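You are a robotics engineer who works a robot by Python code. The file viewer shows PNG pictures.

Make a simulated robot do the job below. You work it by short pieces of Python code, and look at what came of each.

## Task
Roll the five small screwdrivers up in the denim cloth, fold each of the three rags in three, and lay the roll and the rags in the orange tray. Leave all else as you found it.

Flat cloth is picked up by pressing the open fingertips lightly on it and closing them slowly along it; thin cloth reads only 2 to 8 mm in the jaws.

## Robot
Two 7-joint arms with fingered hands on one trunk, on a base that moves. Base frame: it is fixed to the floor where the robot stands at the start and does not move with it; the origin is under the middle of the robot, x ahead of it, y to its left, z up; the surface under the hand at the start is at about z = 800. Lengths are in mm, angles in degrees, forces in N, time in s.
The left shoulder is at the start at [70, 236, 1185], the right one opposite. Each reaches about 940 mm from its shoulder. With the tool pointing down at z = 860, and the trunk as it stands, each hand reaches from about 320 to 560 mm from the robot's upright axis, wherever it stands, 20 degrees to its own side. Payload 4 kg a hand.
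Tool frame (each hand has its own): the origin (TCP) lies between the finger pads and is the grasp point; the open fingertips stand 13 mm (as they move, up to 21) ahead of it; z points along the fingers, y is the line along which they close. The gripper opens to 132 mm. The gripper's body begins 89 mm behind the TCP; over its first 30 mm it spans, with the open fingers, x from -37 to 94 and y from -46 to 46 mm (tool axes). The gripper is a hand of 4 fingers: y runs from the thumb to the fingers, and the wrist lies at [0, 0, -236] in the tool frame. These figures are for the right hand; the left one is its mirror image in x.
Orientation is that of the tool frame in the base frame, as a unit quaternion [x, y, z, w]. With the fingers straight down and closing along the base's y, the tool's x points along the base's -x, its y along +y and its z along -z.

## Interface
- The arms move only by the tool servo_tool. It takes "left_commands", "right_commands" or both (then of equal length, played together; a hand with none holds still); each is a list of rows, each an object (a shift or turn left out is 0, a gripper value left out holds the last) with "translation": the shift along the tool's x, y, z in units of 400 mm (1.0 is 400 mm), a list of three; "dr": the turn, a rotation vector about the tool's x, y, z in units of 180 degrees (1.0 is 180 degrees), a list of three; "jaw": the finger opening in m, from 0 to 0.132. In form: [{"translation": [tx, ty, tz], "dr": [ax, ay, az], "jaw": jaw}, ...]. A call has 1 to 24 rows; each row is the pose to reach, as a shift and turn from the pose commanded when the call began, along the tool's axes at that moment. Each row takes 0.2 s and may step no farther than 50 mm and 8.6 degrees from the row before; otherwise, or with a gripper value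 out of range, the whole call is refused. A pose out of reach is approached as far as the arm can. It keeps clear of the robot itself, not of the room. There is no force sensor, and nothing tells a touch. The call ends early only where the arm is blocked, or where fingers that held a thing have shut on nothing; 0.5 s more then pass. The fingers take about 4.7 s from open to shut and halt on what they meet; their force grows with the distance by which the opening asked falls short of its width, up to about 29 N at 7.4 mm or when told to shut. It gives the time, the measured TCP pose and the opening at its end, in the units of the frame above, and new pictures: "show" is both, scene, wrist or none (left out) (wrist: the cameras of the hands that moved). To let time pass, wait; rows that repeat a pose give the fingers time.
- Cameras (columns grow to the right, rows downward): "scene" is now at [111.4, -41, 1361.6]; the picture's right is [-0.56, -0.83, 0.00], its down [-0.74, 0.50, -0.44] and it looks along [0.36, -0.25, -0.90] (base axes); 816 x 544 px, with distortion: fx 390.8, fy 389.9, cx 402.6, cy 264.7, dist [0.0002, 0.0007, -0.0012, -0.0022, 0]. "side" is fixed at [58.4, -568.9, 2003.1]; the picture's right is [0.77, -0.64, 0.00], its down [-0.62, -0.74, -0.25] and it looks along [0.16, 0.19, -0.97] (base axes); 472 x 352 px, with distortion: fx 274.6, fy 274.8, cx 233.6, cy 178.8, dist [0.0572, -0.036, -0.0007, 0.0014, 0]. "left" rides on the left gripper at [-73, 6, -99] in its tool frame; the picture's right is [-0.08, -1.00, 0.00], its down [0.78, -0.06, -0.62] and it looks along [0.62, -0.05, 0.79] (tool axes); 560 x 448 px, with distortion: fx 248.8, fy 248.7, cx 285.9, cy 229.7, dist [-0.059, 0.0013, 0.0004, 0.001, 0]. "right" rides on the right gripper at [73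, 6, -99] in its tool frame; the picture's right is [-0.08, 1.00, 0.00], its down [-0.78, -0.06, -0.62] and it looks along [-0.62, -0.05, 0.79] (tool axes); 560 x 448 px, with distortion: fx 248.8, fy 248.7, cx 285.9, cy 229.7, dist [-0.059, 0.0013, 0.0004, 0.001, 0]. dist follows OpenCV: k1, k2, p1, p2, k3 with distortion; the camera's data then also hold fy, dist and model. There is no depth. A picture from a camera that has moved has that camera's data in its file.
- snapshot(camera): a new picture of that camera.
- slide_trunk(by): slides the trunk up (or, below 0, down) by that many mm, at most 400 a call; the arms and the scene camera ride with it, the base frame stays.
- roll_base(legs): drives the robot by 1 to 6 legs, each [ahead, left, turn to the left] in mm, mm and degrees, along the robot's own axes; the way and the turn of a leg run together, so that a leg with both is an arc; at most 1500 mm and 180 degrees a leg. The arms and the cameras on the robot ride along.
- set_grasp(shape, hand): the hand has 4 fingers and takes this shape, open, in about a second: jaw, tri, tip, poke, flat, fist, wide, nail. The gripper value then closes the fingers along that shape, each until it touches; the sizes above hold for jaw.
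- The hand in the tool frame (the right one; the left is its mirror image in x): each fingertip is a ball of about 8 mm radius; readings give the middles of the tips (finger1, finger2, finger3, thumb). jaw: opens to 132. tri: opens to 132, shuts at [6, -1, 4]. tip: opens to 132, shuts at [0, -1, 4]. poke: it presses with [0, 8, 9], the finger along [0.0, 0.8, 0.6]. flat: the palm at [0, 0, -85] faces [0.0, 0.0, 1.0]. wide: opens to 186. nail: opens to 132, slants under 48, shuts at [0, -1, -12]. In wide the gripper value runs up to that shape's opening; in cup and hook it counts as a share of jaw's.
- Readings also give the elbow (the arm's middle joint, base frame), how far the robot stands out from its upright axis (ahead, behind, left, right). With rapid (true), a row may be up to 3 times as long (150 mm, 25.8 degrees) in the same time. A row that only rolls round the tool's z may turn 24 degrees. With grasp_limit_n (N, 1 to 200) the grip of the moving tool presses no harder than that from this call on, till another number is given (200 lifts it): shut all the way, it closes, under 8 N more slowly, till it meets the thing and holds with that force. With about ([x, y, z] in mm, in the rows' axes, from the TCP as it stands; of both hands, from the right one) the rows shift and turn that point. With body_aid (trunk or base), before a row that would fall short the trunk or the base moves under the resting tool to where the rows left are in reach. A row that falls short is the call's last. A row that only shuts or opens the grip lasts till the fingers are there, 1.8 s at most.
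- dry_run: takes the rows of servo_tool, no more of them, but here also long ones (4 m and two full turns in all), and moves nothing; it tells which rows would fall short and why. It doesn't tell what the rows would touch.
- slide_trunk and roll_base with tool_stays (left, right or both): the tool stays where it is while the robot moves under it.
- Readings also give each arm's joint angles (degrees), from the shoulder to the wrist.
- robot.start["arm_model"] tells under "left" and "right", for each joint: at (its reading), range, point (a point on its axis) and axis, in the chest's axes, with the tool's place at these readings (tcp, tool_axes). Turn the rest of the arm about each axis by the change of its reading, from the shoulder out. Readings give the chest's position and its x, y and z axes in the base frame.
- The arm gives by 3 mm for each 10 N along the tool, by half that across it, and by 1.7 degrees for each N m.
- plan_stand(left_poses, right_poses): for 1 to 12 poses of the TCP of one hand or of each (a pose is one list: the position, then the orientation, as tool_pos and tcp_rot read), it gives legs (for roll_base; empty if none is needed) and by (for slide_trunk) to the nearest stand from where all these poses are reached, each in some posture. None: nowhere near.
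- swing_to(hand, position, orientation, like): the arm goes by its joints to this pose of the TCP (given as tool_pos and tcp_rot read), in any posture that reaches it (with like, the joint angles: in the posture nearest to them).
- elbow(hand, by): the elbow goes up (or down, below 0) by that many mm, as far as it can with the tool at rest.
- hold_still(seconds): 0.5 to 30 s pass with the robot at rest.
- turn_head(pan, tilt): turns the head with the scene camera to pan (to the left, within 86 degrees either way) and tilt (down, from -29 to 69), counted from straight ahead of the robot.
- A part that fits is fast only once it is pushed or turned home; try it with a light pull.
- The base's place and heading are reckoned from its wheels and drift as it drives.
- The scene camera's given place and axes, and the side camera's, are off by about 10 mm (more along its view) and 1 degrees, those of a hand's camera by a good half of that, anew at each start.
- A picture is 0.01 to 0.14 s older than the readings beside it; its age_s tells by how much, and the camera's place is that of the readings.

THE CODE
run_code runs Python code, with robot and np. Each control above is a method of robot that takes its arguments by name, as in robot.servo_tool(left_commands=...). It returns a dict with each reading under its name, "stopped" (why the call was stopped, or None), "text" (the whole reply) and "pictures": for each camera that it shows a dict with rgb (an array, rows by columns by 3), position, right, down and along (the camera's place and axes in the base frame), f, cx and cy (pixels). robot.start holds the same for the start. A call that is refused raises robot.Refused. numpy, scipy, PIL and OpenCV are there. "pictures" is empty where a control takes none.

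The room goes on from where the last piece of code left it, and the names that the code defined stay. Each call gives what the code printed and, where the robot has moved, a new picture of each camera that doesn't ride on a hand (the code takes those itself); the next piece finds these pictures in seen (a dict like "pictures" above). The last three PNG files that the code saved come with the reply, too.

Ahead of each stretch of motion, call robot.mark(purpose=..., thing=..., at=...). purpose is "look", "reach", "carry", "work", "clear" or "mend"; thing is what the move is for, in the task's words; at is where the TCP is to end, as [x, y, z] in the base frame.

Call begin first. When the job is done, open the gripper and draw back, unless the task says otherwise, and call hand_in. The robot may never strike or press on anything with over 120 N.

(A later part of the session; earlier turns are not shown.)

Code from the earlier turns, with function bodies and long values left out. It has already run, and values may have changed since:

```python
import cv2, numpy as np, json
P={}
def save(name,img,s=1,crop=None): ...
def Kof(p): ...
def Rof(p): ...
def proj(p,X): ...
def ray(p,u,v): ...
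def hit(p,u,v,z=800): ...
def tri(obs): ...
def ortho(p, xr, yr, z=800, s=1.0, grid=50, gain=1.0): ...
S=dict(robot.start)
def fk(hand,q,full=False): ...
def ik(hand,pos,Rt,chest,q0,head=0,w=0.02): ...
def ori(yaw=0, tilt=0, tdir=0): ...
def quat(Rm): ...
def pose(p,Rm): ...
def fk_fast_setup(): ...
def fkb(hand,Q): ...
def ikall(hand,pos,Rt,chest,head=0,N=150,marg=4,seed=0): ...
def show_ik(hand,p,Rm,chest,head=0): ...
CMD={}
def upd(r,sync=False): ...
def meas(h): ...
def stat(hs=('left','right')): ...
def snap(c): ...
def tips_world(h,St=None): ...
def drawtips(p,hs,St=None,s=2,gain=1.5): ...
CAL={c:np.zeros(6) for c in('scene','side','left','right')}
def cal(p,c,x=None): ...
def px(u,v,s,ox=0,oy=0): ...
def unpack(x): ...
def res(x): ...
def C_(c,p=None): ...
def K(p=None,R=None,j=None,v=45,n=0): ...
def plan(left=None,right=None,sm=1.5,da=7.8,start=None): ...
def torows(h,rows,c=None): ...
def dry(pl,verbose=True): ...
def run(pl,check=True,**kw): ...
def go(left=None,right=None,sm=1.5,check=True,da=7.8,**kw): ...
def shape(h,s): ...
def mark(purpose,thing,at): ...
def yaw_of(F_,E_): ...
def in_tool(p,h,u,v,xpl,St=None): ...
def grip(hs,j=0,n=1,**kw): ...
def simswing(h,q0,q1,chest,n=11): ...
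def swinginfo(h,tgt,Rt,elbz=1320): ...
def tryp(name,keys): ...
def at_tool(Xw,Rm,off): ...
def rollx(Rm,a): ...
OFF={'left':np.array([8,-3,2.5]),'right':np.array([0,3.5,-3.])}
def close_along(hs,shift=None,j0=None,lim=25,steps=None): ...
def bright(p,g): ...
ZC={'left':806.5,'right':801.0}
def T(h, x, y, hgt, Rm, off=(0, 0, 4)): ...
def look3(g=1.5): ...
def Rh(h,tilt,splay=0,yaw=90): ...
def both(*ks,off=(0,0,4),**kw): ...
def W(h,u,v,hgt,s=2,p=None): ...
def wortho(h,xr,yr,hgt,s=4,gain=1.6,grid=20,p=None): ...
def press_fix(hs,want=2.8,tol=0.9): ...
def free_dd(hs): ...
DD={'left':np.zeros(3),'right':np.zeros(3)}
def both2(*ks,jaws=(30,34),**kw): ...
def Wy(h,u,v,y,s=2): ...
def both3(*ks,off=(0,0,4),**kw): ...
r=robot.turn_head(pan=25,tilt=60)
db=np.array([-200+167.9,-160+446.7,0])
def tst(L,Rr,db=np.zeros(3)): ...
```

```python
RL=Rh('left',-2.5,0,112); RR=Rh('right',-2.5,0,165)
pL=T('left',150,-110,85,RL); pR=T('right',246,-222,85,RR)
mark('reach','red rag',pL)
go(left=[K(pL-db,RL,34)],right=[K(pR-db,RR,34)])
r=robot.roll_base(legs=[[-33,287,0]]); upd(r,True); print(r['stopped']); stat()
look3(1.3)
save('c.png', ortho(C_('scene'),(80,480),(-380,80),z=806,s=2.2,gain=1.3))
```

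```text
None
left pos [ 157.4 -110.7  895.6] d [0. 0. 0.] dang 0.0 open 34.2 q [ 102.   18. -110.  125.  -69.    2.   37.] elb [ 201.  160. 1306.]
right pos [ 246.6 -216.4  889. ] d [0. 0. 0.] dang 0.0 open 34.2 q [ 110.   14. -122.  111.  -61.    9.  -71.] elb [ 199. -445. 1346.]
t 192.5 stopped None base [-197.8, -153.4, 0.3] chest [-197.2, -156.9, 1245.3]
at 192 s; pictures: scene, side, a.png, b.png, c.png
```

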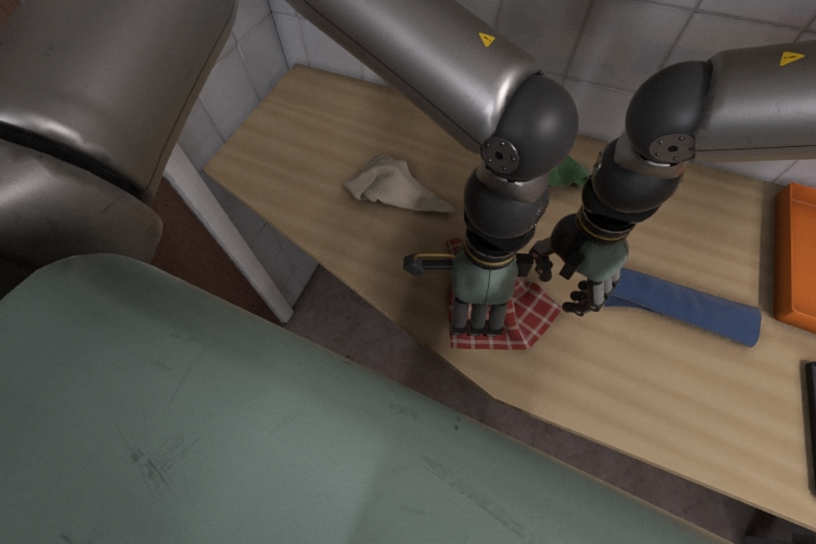

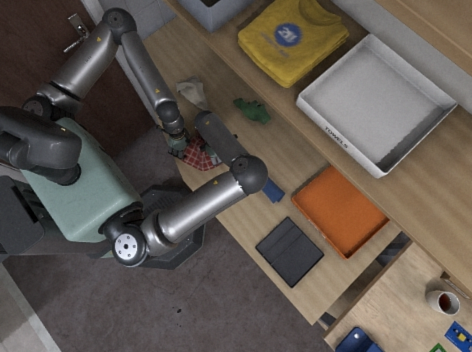

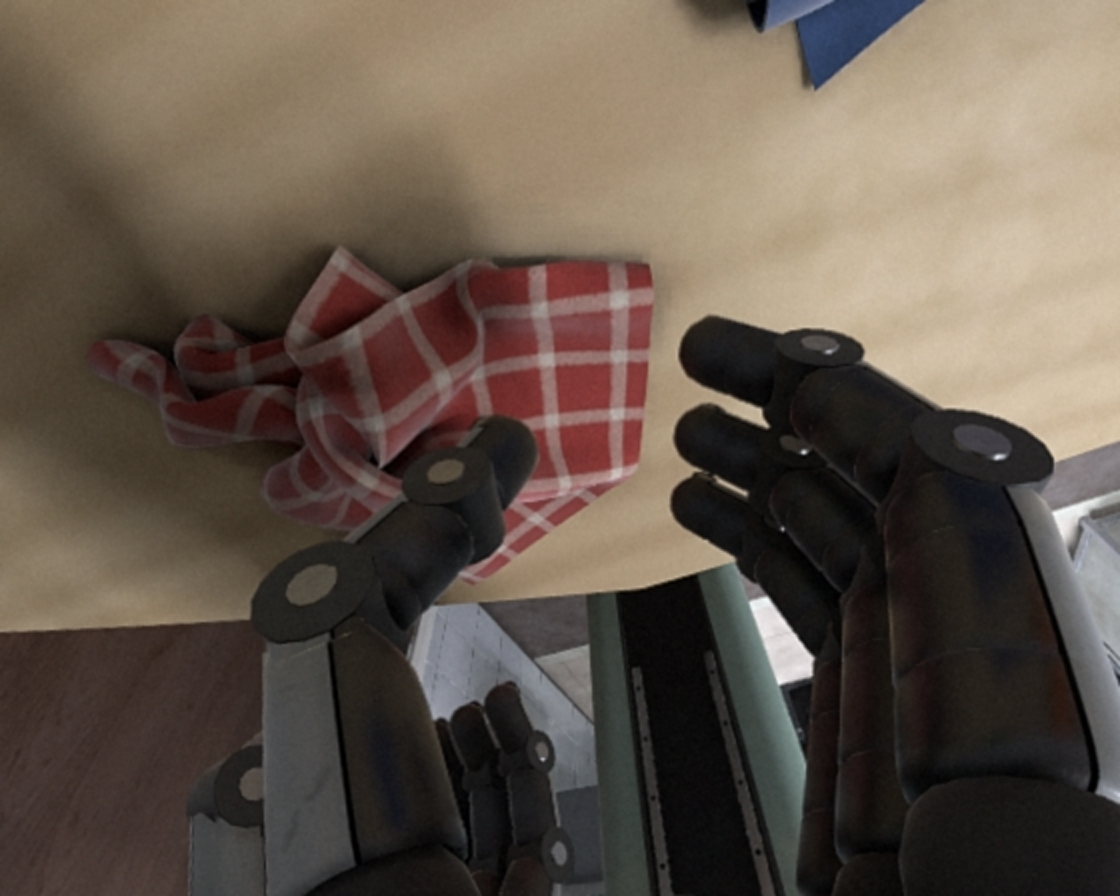

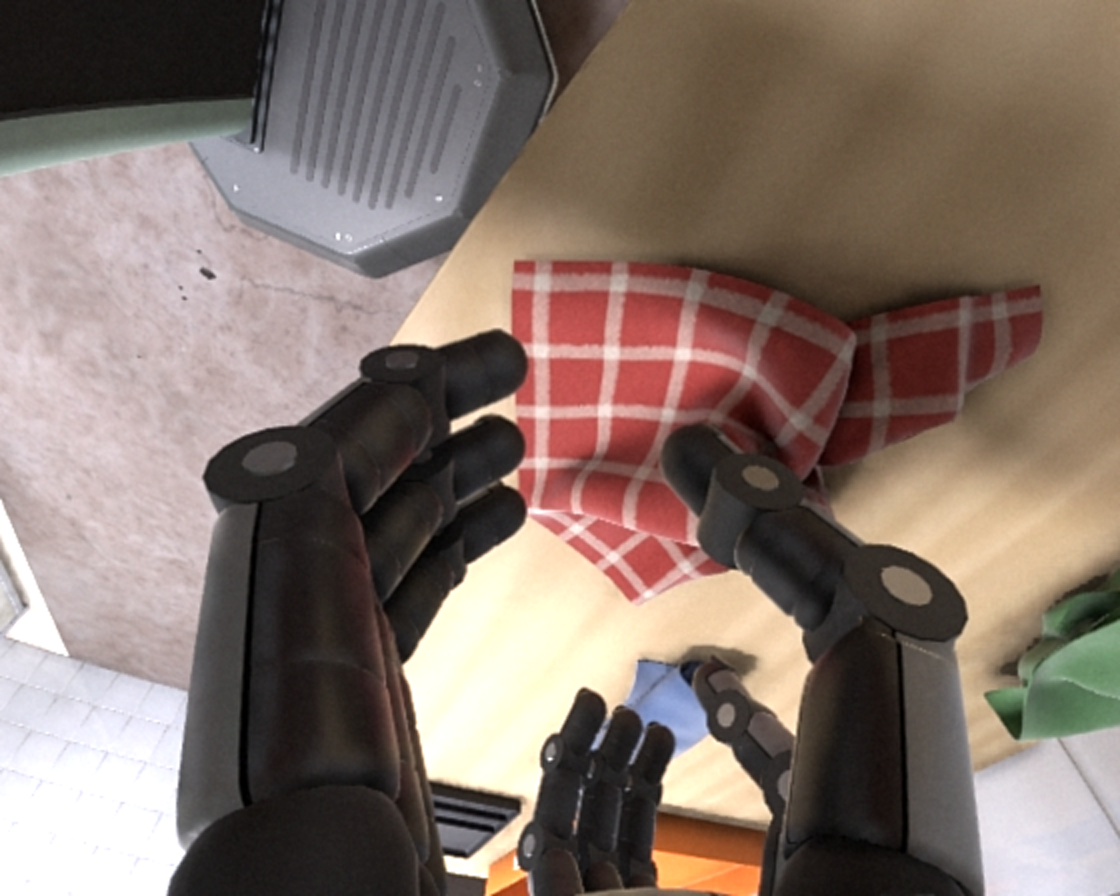

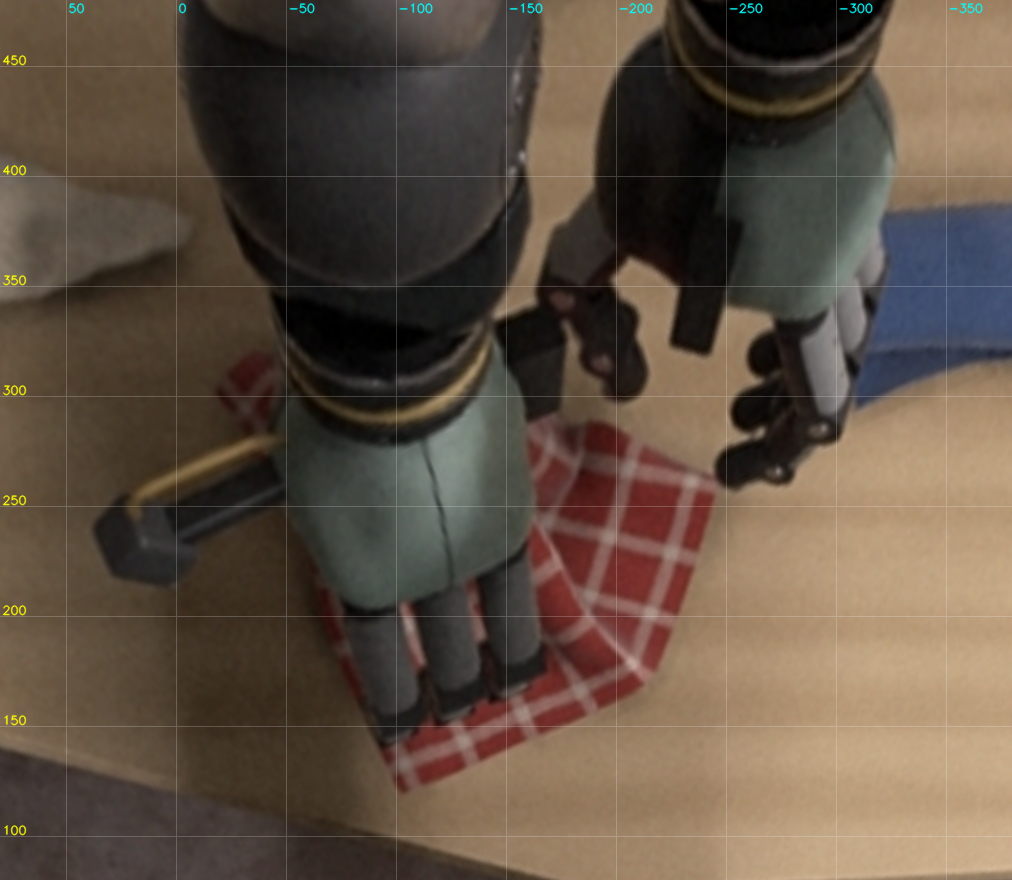

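```python
save('a.png', wortho('right',(180,330),(-290,-120),0,s=6,gain=1.7))
save('b.png', wortho('left',(80,250),(-200,-30),0,s=6,gain=1.2))
save('c.png', bright(P['right'],1.8),6,crop=(150,110,350,260))
print(W('left',514,262,0), W('left',535,515,0), W('left',640,603,0), W('right',650,265,0), W('right',638,472,0))
print(S['left_fingertips'],S['right_fingertips'])
```

```text
[ 112.2 -101.     0. ] [ 170.1 -216.8    0. ] [ 256.7 -255.5    0. ] [ 257.3 -249.6    0. ] [ 163.7 -219.2    0. ]
[[-22.9, 25.5, 4.2], [0.3, 25.5, 5.2], [22.6, 25.4, 4.9], [-0.8, -27.1, 3.8]] [[22.5, 24.7, 4.5], [0.1, 24.7, 5.8], [-23.1, 25.2, 5.3], [0.0, -27.0, 4.0]]
at 192 s; pictures: a.png, b.png, c.png
```

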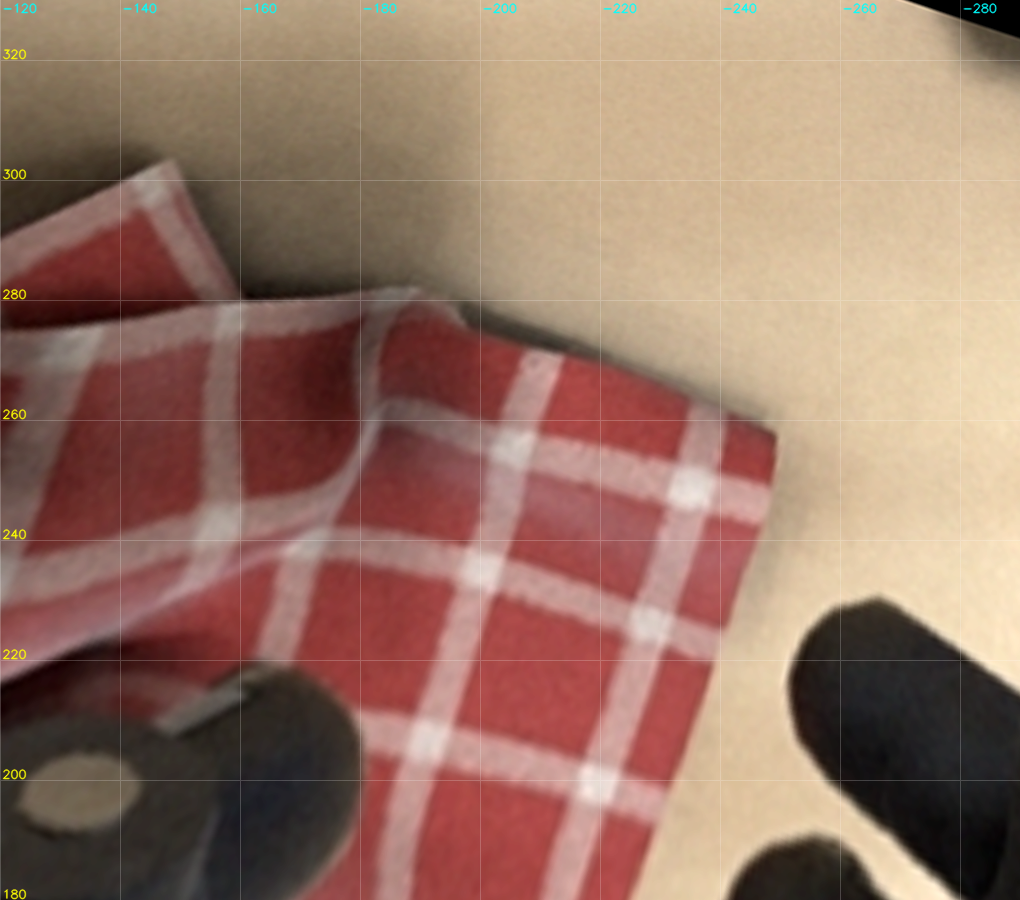

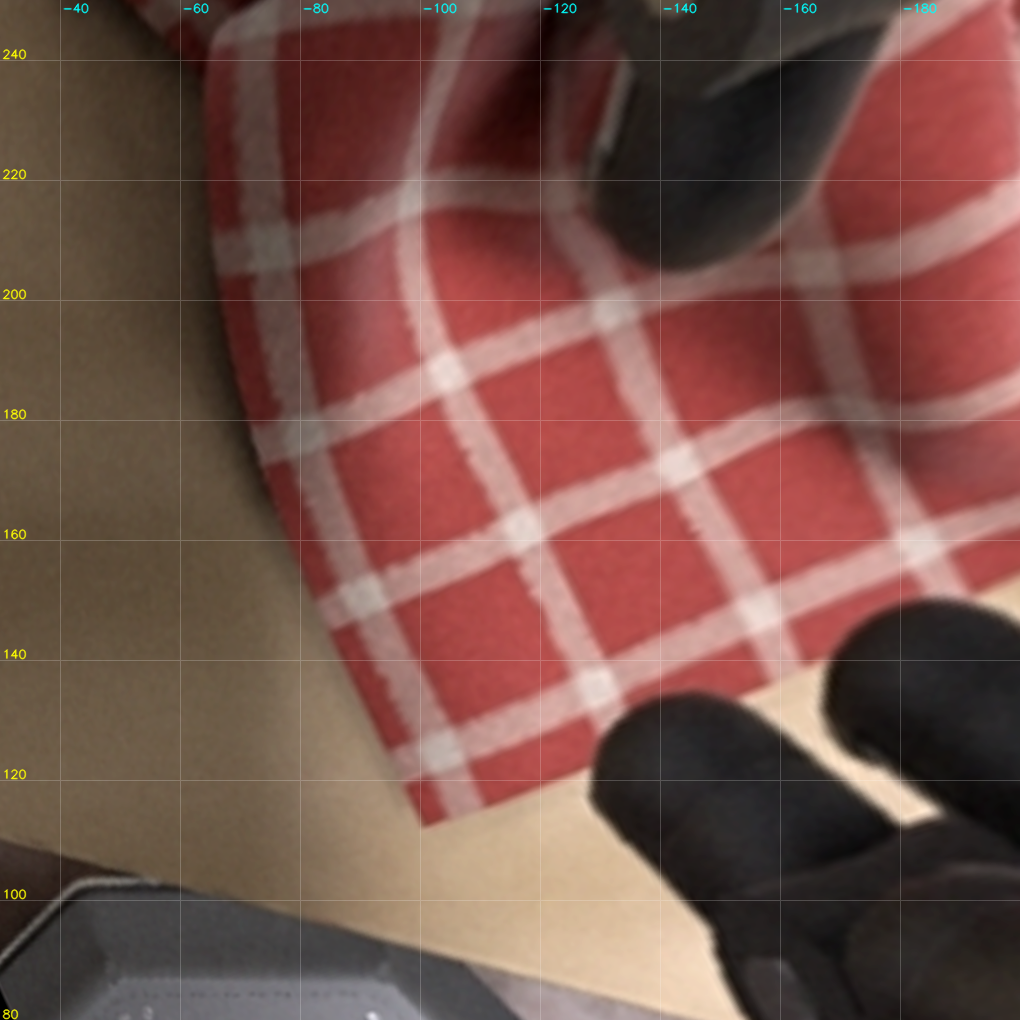

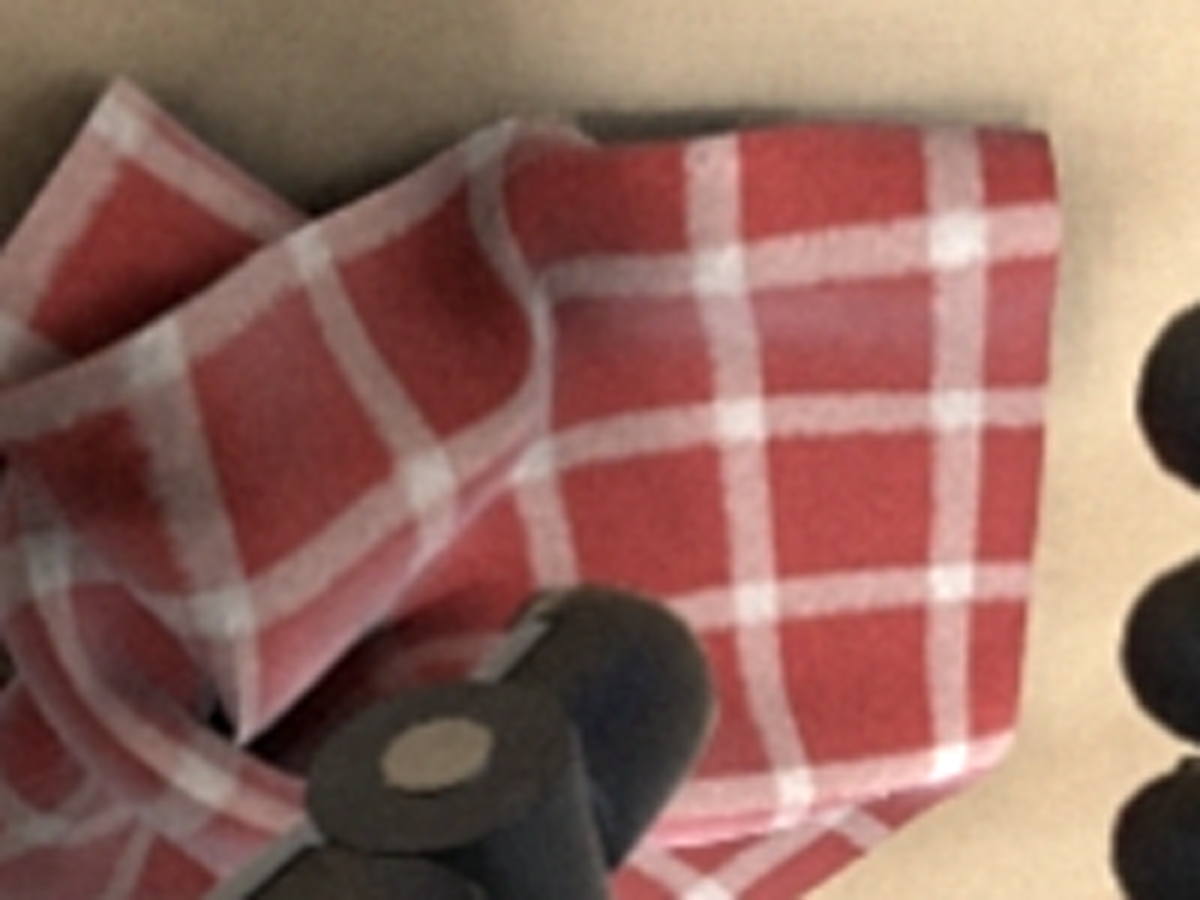

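```python
RL=Rh('left',-2.5,0,114); RR=Rh('right',-2.5,0,161)
cl=(148.7,-111.0); cr=(239.5,-214)
mark('reach','red rag',T('left',*cl,3.5,RL))
go(left=[K(T('left',*cl,18,RL),RL,31,35),K(T('left',*cl,3.8,RL),RL,31,7)],right=[K(T('right',*cr,18,RR),RR,31,35),K(T('right',*cr,3.8,RR),RR,31,7)])
stat(); look3(1.4); print(S['left_fingertips'],S['right_fingertips'])
```

```text
left pos [ 156.3 -111.7  816.6] d [-0.2  2.5  2. ] dang 0.3 open 30.8 q [  92.   15. -116.  118.  -65.   -8.   34.] elb [ 209.  148. 1247.]
right pos [ 238.8 -207.   813.5] d [-0.8  3.3  4.7] dang 0.3 open 30.8 q [ 100.   11. -126.  106.  -58.    1.  -68.] elb [ 213. -426. 1289.]
t 194.0 stopped None base [-202.4, -154.9, 0.1] chest [-199.7, -153.6, 1246.0]
[[-22.6, 23.1, 5.6], [0.4, 23.9, 6.1], [22.9, 23.9, 5.3], [0.2, -24.1, 3.6]] [[23.6, 23.1, 5.4], [-0.7, 23.0, 5.9], [-22.3, 22.9, 6.1], [0.6, -23.6, 2.6]]
at 194 s; pictures: scene, side, a.png, b.png
```

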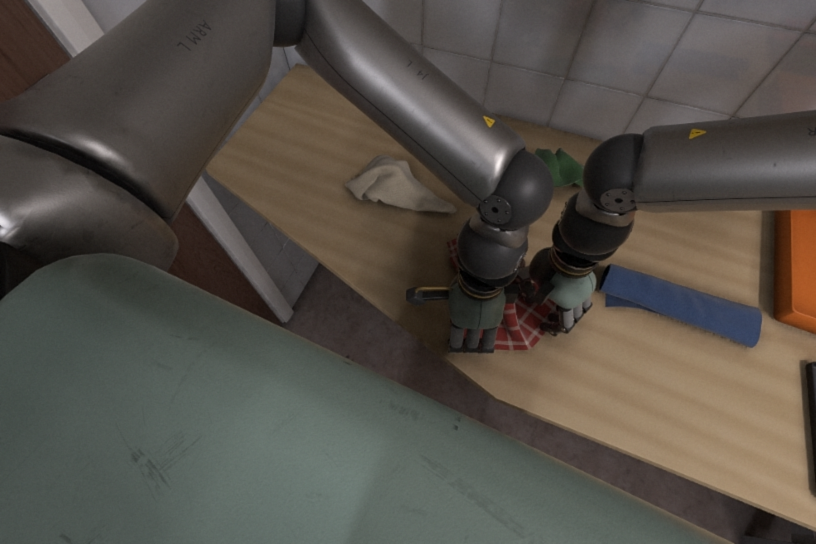

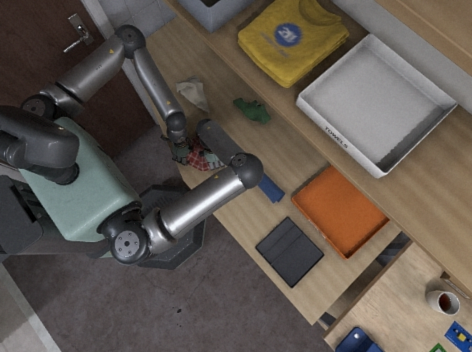

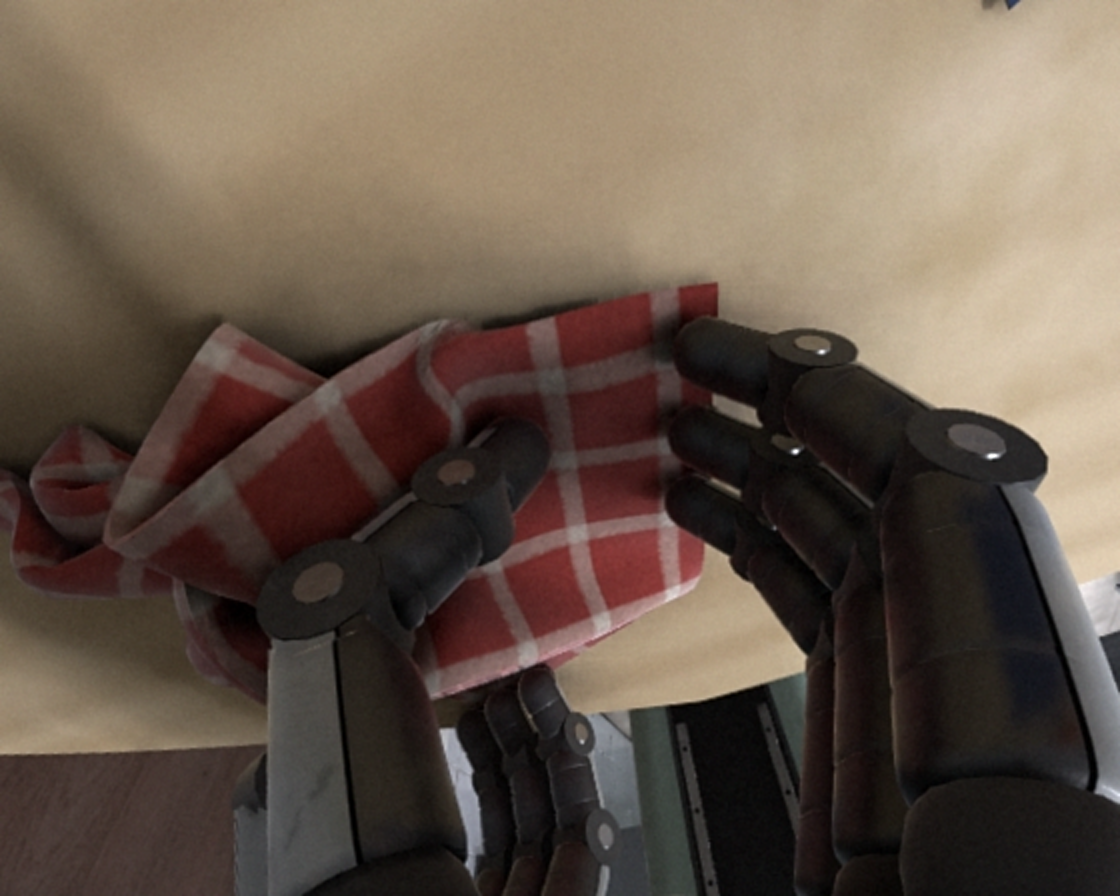

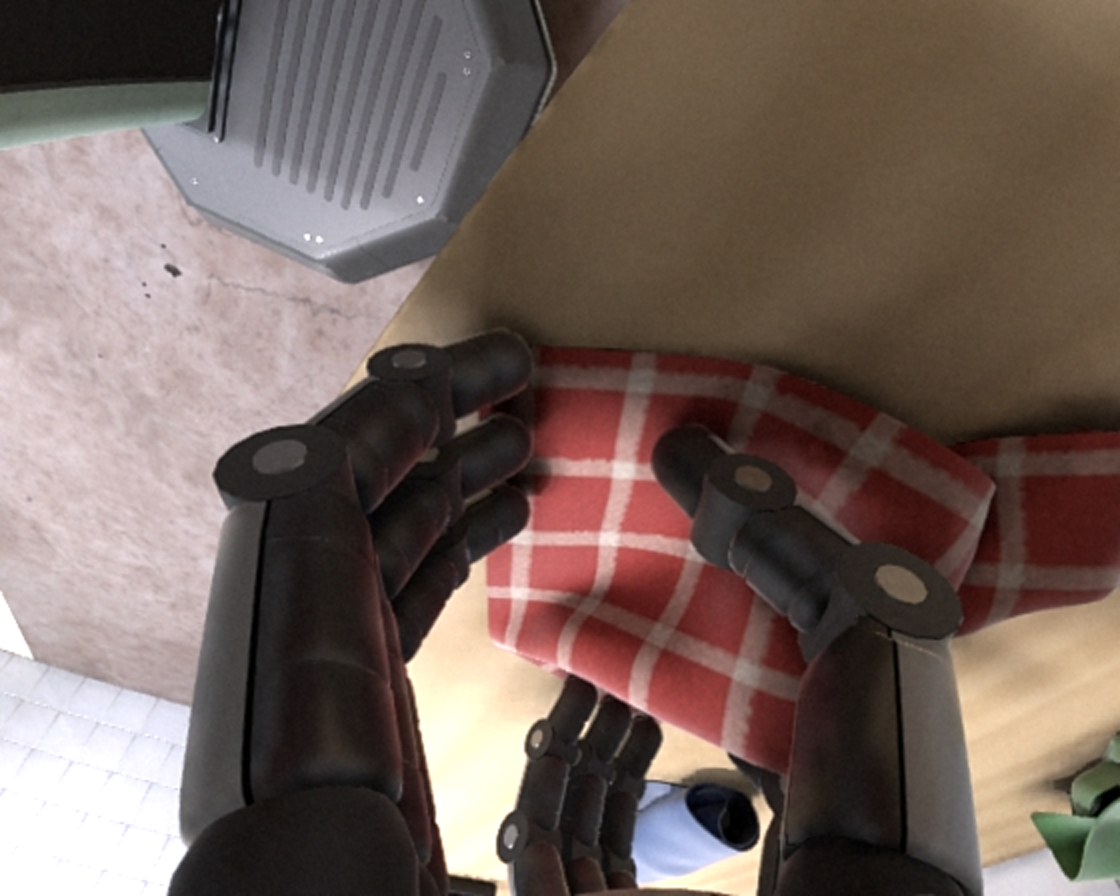

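```python
def pinch(hs,dz=None,sh=5,steps=(28,24,20,16,12,0,0,0),lim=16):
    pl={}
    for h in hs:
        p,Rm=CMD[h]; d=-Rm[:,1].copy(); d[2]=0; d/=np.linalg.norm(d)
        fr=np.minimum(1,np.arange(1,len(steps)+1)/(len(steps)-2)); z=np.array([0,0,(dz or {}).get(h,0)])
        pl[h]=[(p+z+d*sh*f,Rm,jj) for f,jj in zip(fr,steps)]
    return run(pl,check=False,grasp_limit_n=lim)
mark('reach','red rag',CMD['left'][0])
pinch(['left','right'],dz={'left':-1.0,'right':1.0},steps=(30,27,24,20,16,12,0,0,0))
stat(); look3(1.4); print(S['left_fingertips'],S['right_fingertips'])
```

```text
left pos [ 161.1 -109.9  815. ] d [-0.   2.3  1.4] dang 0.3 open 4.2 q [  92.   16. -116.  118.  -65.   -8.   33.] elb [ 209.  151. 1246.]
right pos [ 241.4 -203.4  811.6] d [0.2 2.2 1.8] dang 0.6 open 8.4 q [ 100.   10. -125.  105.  -58.    2.  -68.] elb [ 214. -420. 1287.]
t 197.1 stopped None base [-202.3, -154.9, 0.1] chest [-198.0, -153.6, 1245.6]
[[-22.6, 3.7, 1.7], [-0.1, 9.0, 4.1], [23.6, 3.8, 1.9], [0.1, -2.0, -0.4]] [[22.8, 6.8, 2.7], [0.0, 12.5, 4.1], [-23.5, 4.0, 1.5], [-0.3, -4.7, -0.2]]
at 197 s; pictures: scene, side, a.png, b.png
```

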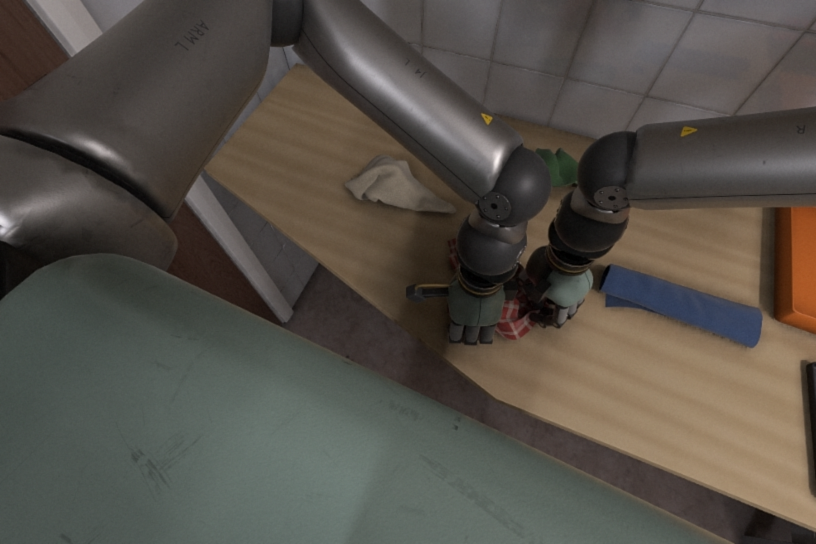

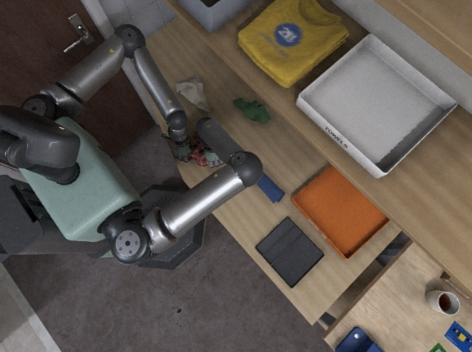

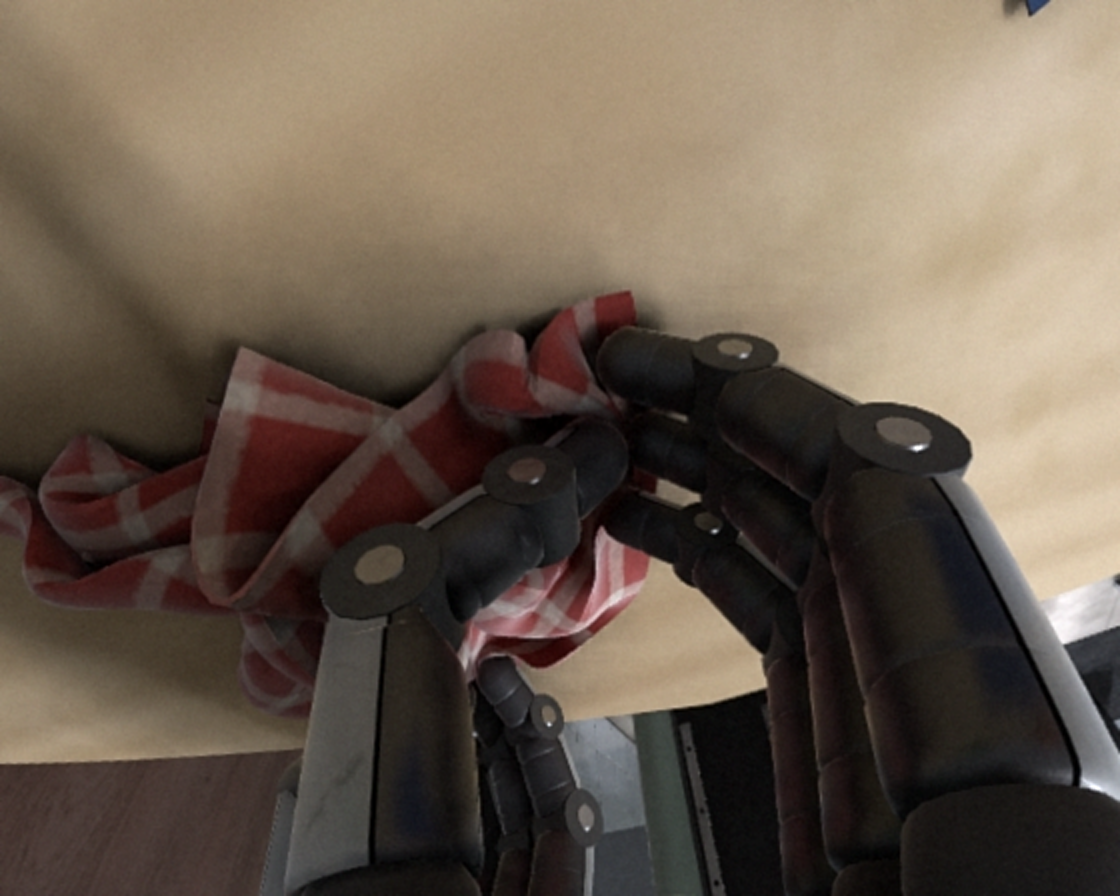

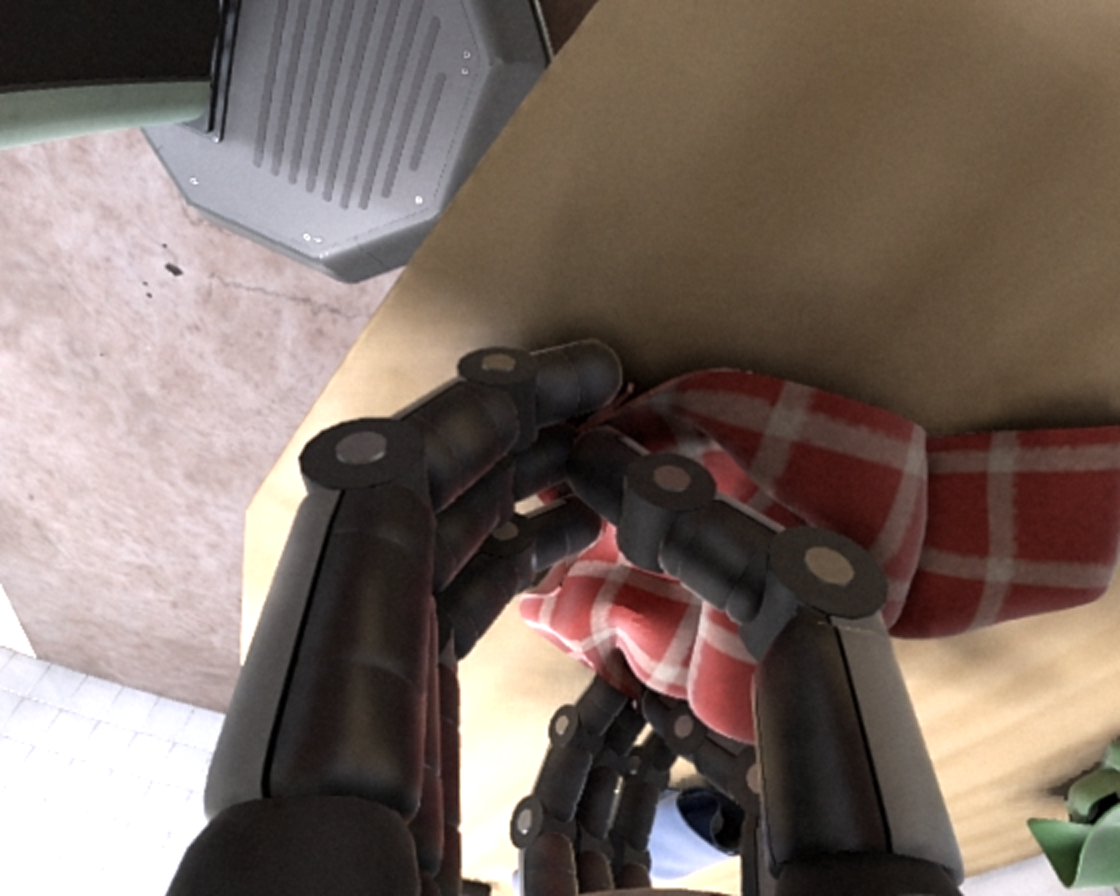

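```python
def KK(h,x,y,hgt,tilt,yaw=90,j=0,v=40,n=0,spl=0,off=(0,0,4)):
    Rm=Rh(h,tilt,spl,yaw); return K(T(h,x,y,hgt,Rm,off),Rm,j,v,n)
L=[KK('left',165,-104,35,-2.5,112,0,14),KK('left',290,-64,200,15,92,0,40),KK('left',400,-62,262,32,90,0,36)]
Rr=[KK('right',248,-210,35,-2.5,150,0,14),KK('right',305,-214,200,15,100,0,40),KK('right',400,-217,262,32,90,0,36)]
pl=plan(L,Rr); print(len(pl['left']),[round(np.linalg.norm(a[0]-OFF['left']-b[0]+OFF['right'])) for a,b in zip(pl['left'],pl['right'])])
mark('work','red rag',L[-1]['p'])
run(pl); stat(); look3(1.4); save('c.png',bright(P['scene'],1.3),2)
```

```text
15 [133, 134, 134, 134, 134, 135, 137, 140, 143, 148, 151, 152, 153, 154, 155]
STOPPED time_s: 198.9
left_tool_pos: [215.7, -91.0, 903.7]
left_tcp_rot: [0.792, -0.609, 0.024, -0.02]
left_opening: 0.0
left_shape: jaw
left_fingertips: [[-22.3, -0.3, 2.8], [-0.4, 11.7, 5.6], [23.2, 0.2, 2.2], [0.4, -0.7, -0.2]]
left_joint angles: [104.5, 19.4, -111.9, 120.6, -69.3, -0.3, 23.8]
left_elbow: [196.2, 172.0, 1320.0]
right_tool_pos: [267.0, -205.7, 898.1]
right_tcp_rot: [0.915, -0.401, 0.028, -0.021]
right_opening: 0.0
right_shape: jaw
right_fingertips: [[22.7, 2.8, 0.8], [0.8, 11.7, 6.2], [-22.4, 0.6, 1.4], [-0.4, -2.9, 0.8]]
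right_joint angles: [106.9, 17.3, -117.3, 111.2, -63.0, 3.2, -40.5]
right_elbow: [198.9, -464.0, 1332.0]
left joints allow a turn about the tool's z of: [200.0, -150.0]
right joints allow a turn about the tool's z of: [210.0, -140.0]
trunk travel left (down, up): [-726.0, 214.0]
robot x, y, heading: [-202.4, -154.9, 0.1]
stands out: [530.0, 290.0, 400.0, 390.0]
chest position: [-197.9, -153.9, 1246.2]
chest axes: [[1.0, 0.0052, -0.0032], [-0.0052, 1.0, 0.0002], [0.0032, -0.0002, 1.0]]
head pan, tilt: [25.0, 60.1]
stopped in row 6 (left hand): the held thing left the tool; the commanded pose is now the measured one
Traceback (most recent call last):
  File "code80", line 7, in <module>
    run(pl); stat(); look3(1.4); save('c.png',bright(P['scene'],1.3),2)
    ~~~^^^^
  File "code10", line 50, in run
    raise RuntimeError('stopped')
RuntimeError: stopped
at 199 s; pictures: scene, side
```

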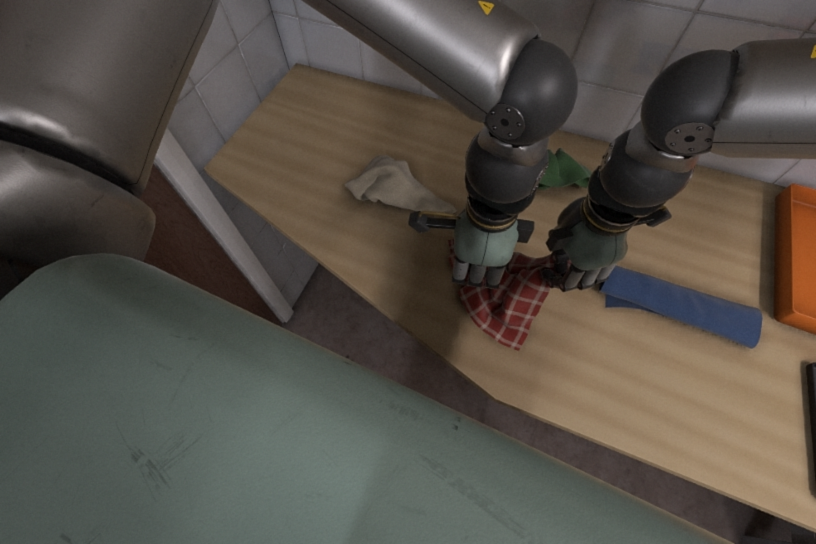

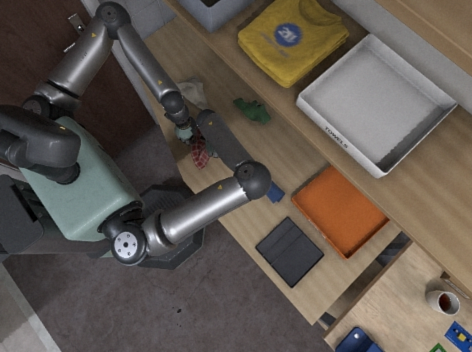

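```python
look3(1.5); save('c.png',bright(P['scene'],1.4),5,crop=(400,200,650,380))
```

```text
at 199 s; pictures: a.png, b.png, c.png
```

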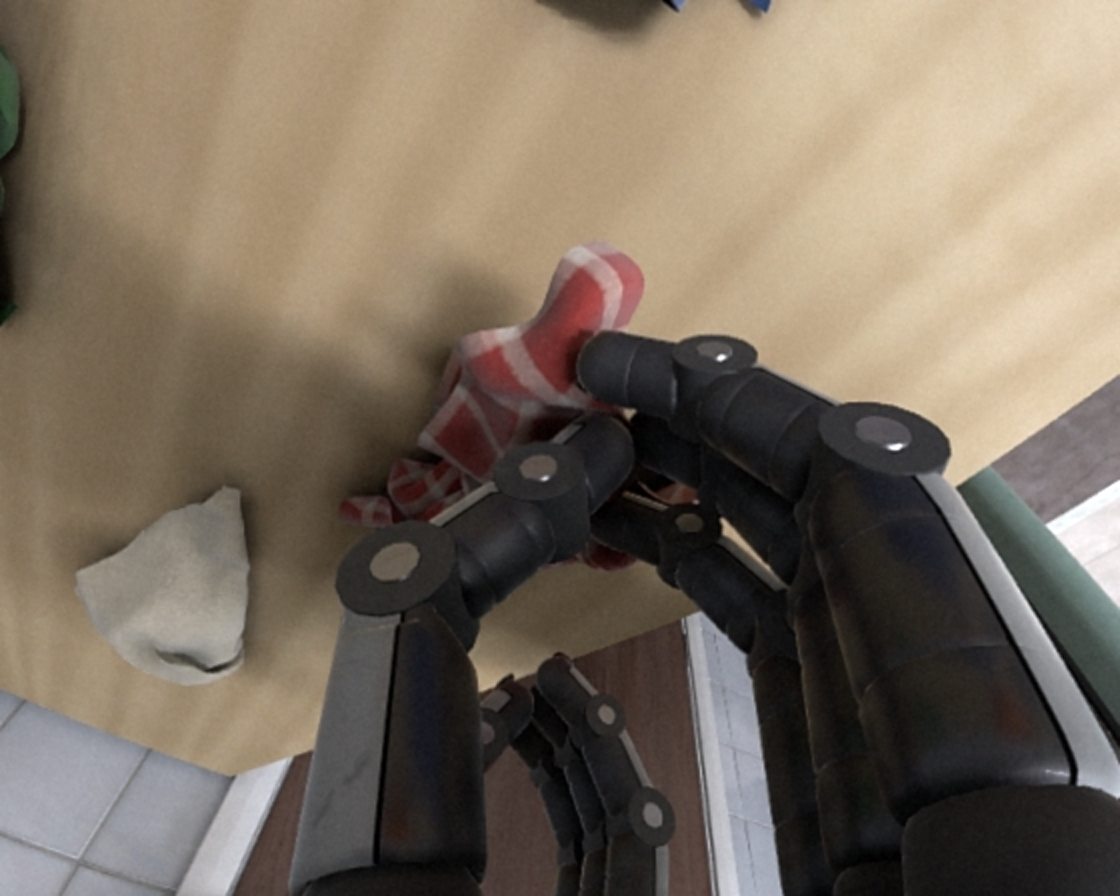

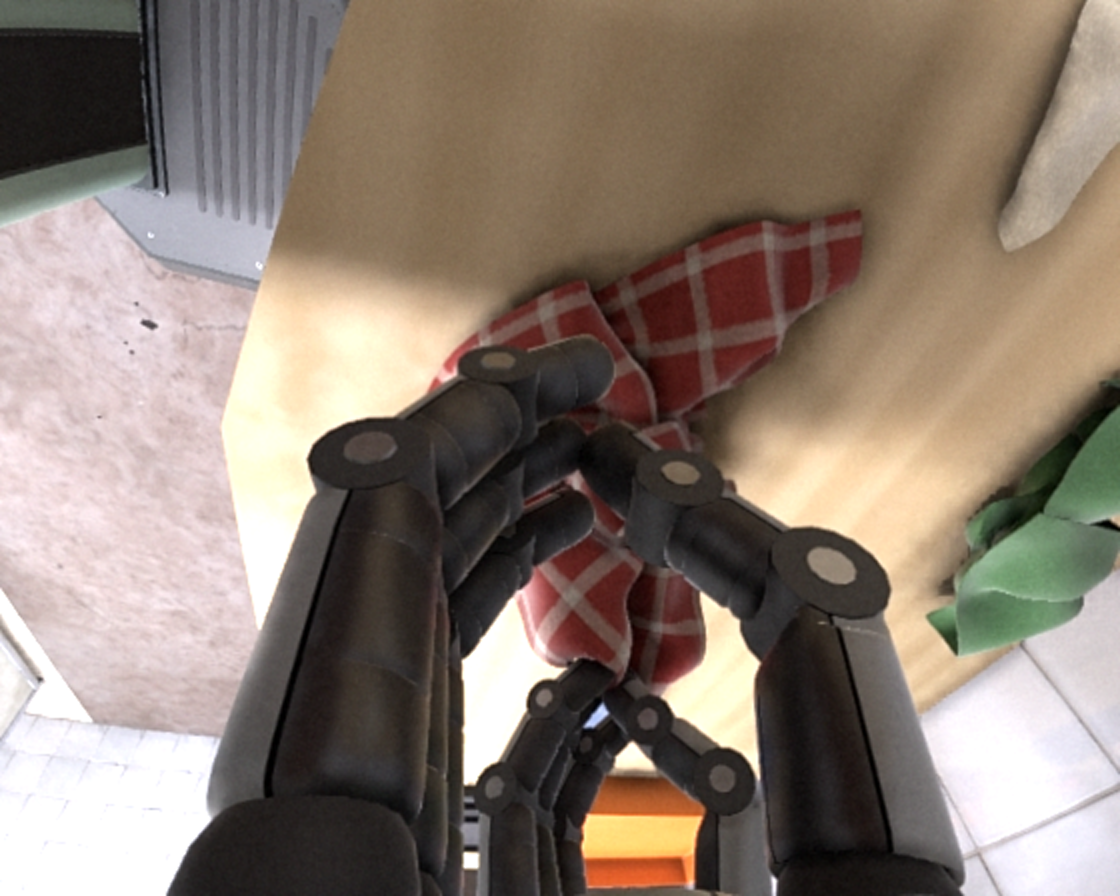

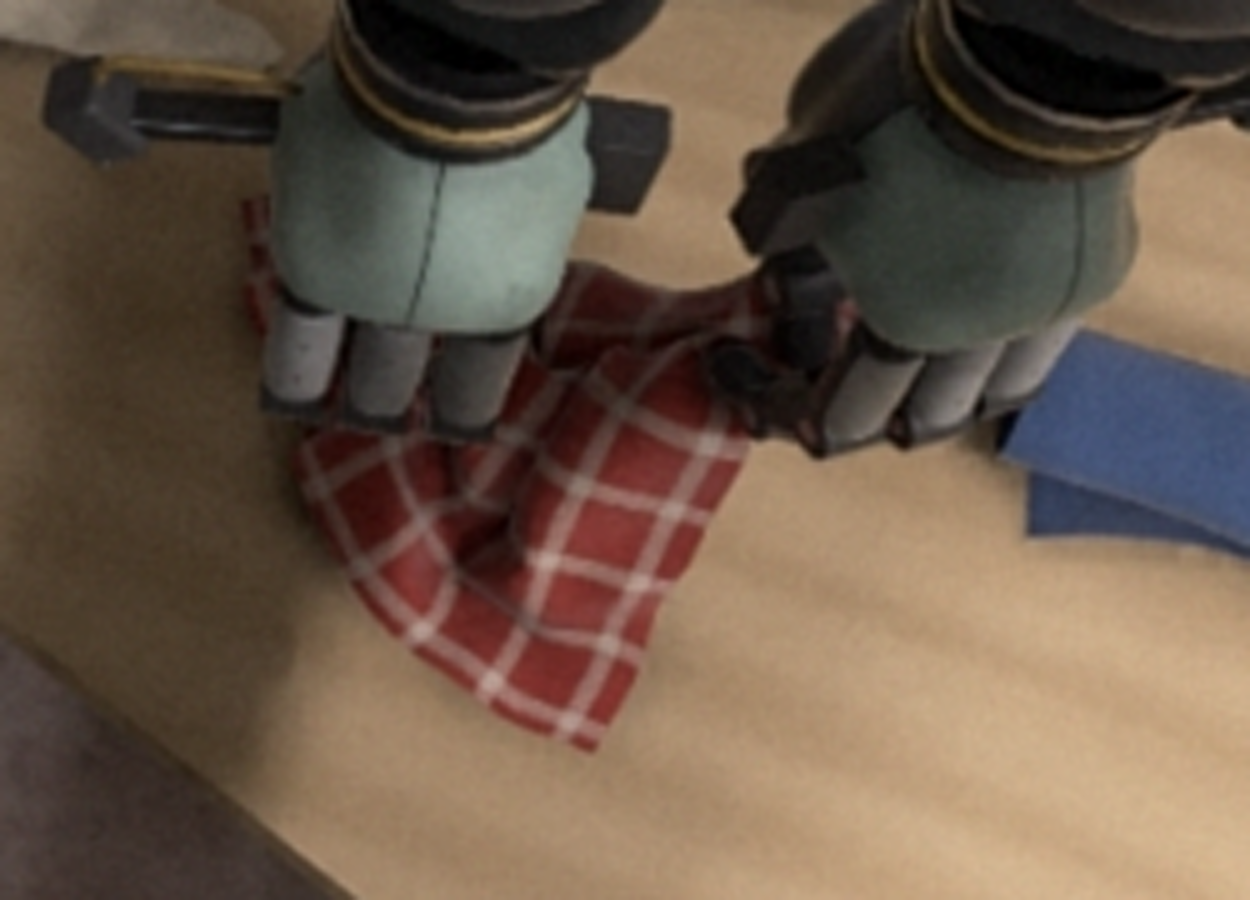

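```python
snap('side')
save('a.png',bright(P['side'],1.4),10,crop=(160,110,250,190))
save('b.png', ortho(C_('scene'),(80,400),(-300,20),z=806,s=3,gain=1.4))
print(hit(C_('scene'),*px(597,752,5,2000,1000),805))
```

```text
[ 162.24341802 -200.46396412  805.        ]
at 199 s; pictures: a.png, b.png
```

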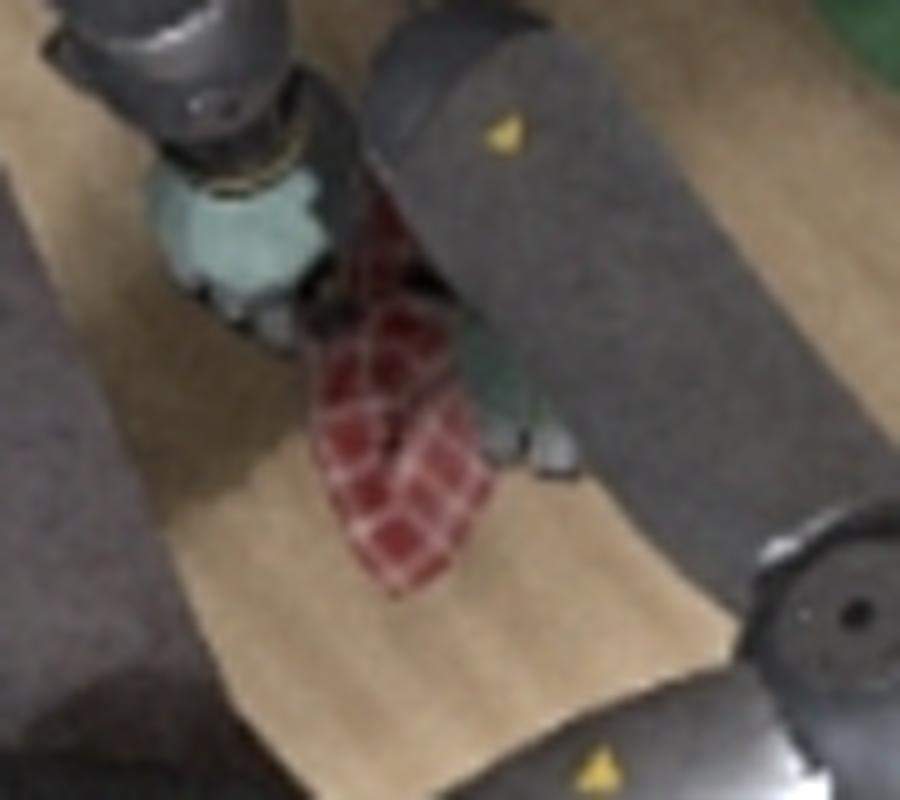

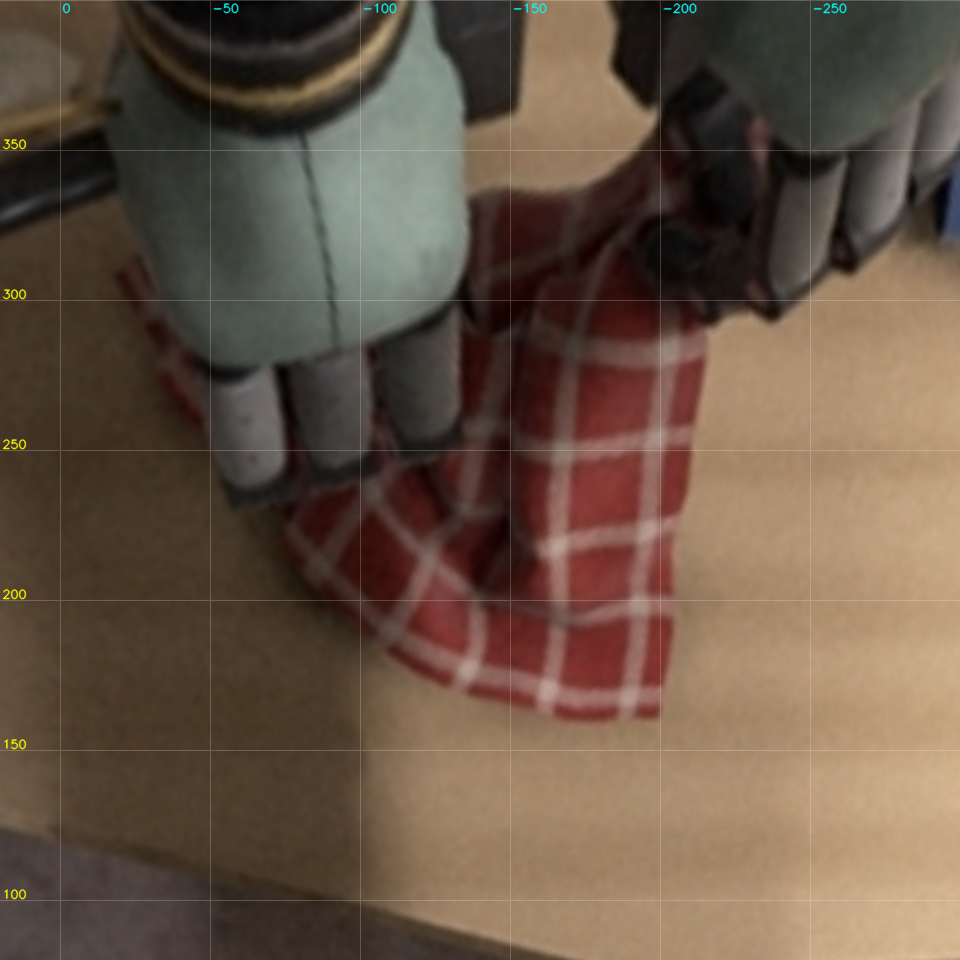

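```python
L=[KK('left',184,-163,60,-3.5,178,44,30)]
Rr=[KK('right',340,-218,28,-2.5,160,0,30)]
mark('mend','red rag',L[-1]['p'])
pl=plan(L,Rr); print(len(pl['left']),[round(np.linalg.norm((a[0]-OFF['left']-b[0]+OFF['right'])[:2])) for a,b in zip(pl['left'],pl['right'])])
run(pl); stat(); look3(1.5); save('c.png', wortho('left',(120,330),(-260,-60),0,s=5,gain=1.4))
```

```text
11 [134, 134, 134, 135, 138, 141, 146, 151, 157, 163, 166]
left pos [ 192.6 -166.2  870.4] d [ 0.9 -0.1 -0.4] dang 0.2 open 42.9 q [  96.   11. -108.  113.  -69.   -2.   99.] elb [ 213.  119. 1274.]
right pos [ 340.4 -214.5  832.8] d [ 0.3 -0.2 -0.2] dang 0.3 open 0.0 q [ 102.    8. -127.   87.  -58.   13.  -81.] elb [ 214. -410. 1297.]
t 202.0 stopped None base [-202.4, -154.9, 0.1] chest [-197.0, -153.6, 1246.5]
at 202 s; pictures: scene, side, a.png, b.png, c.png
```

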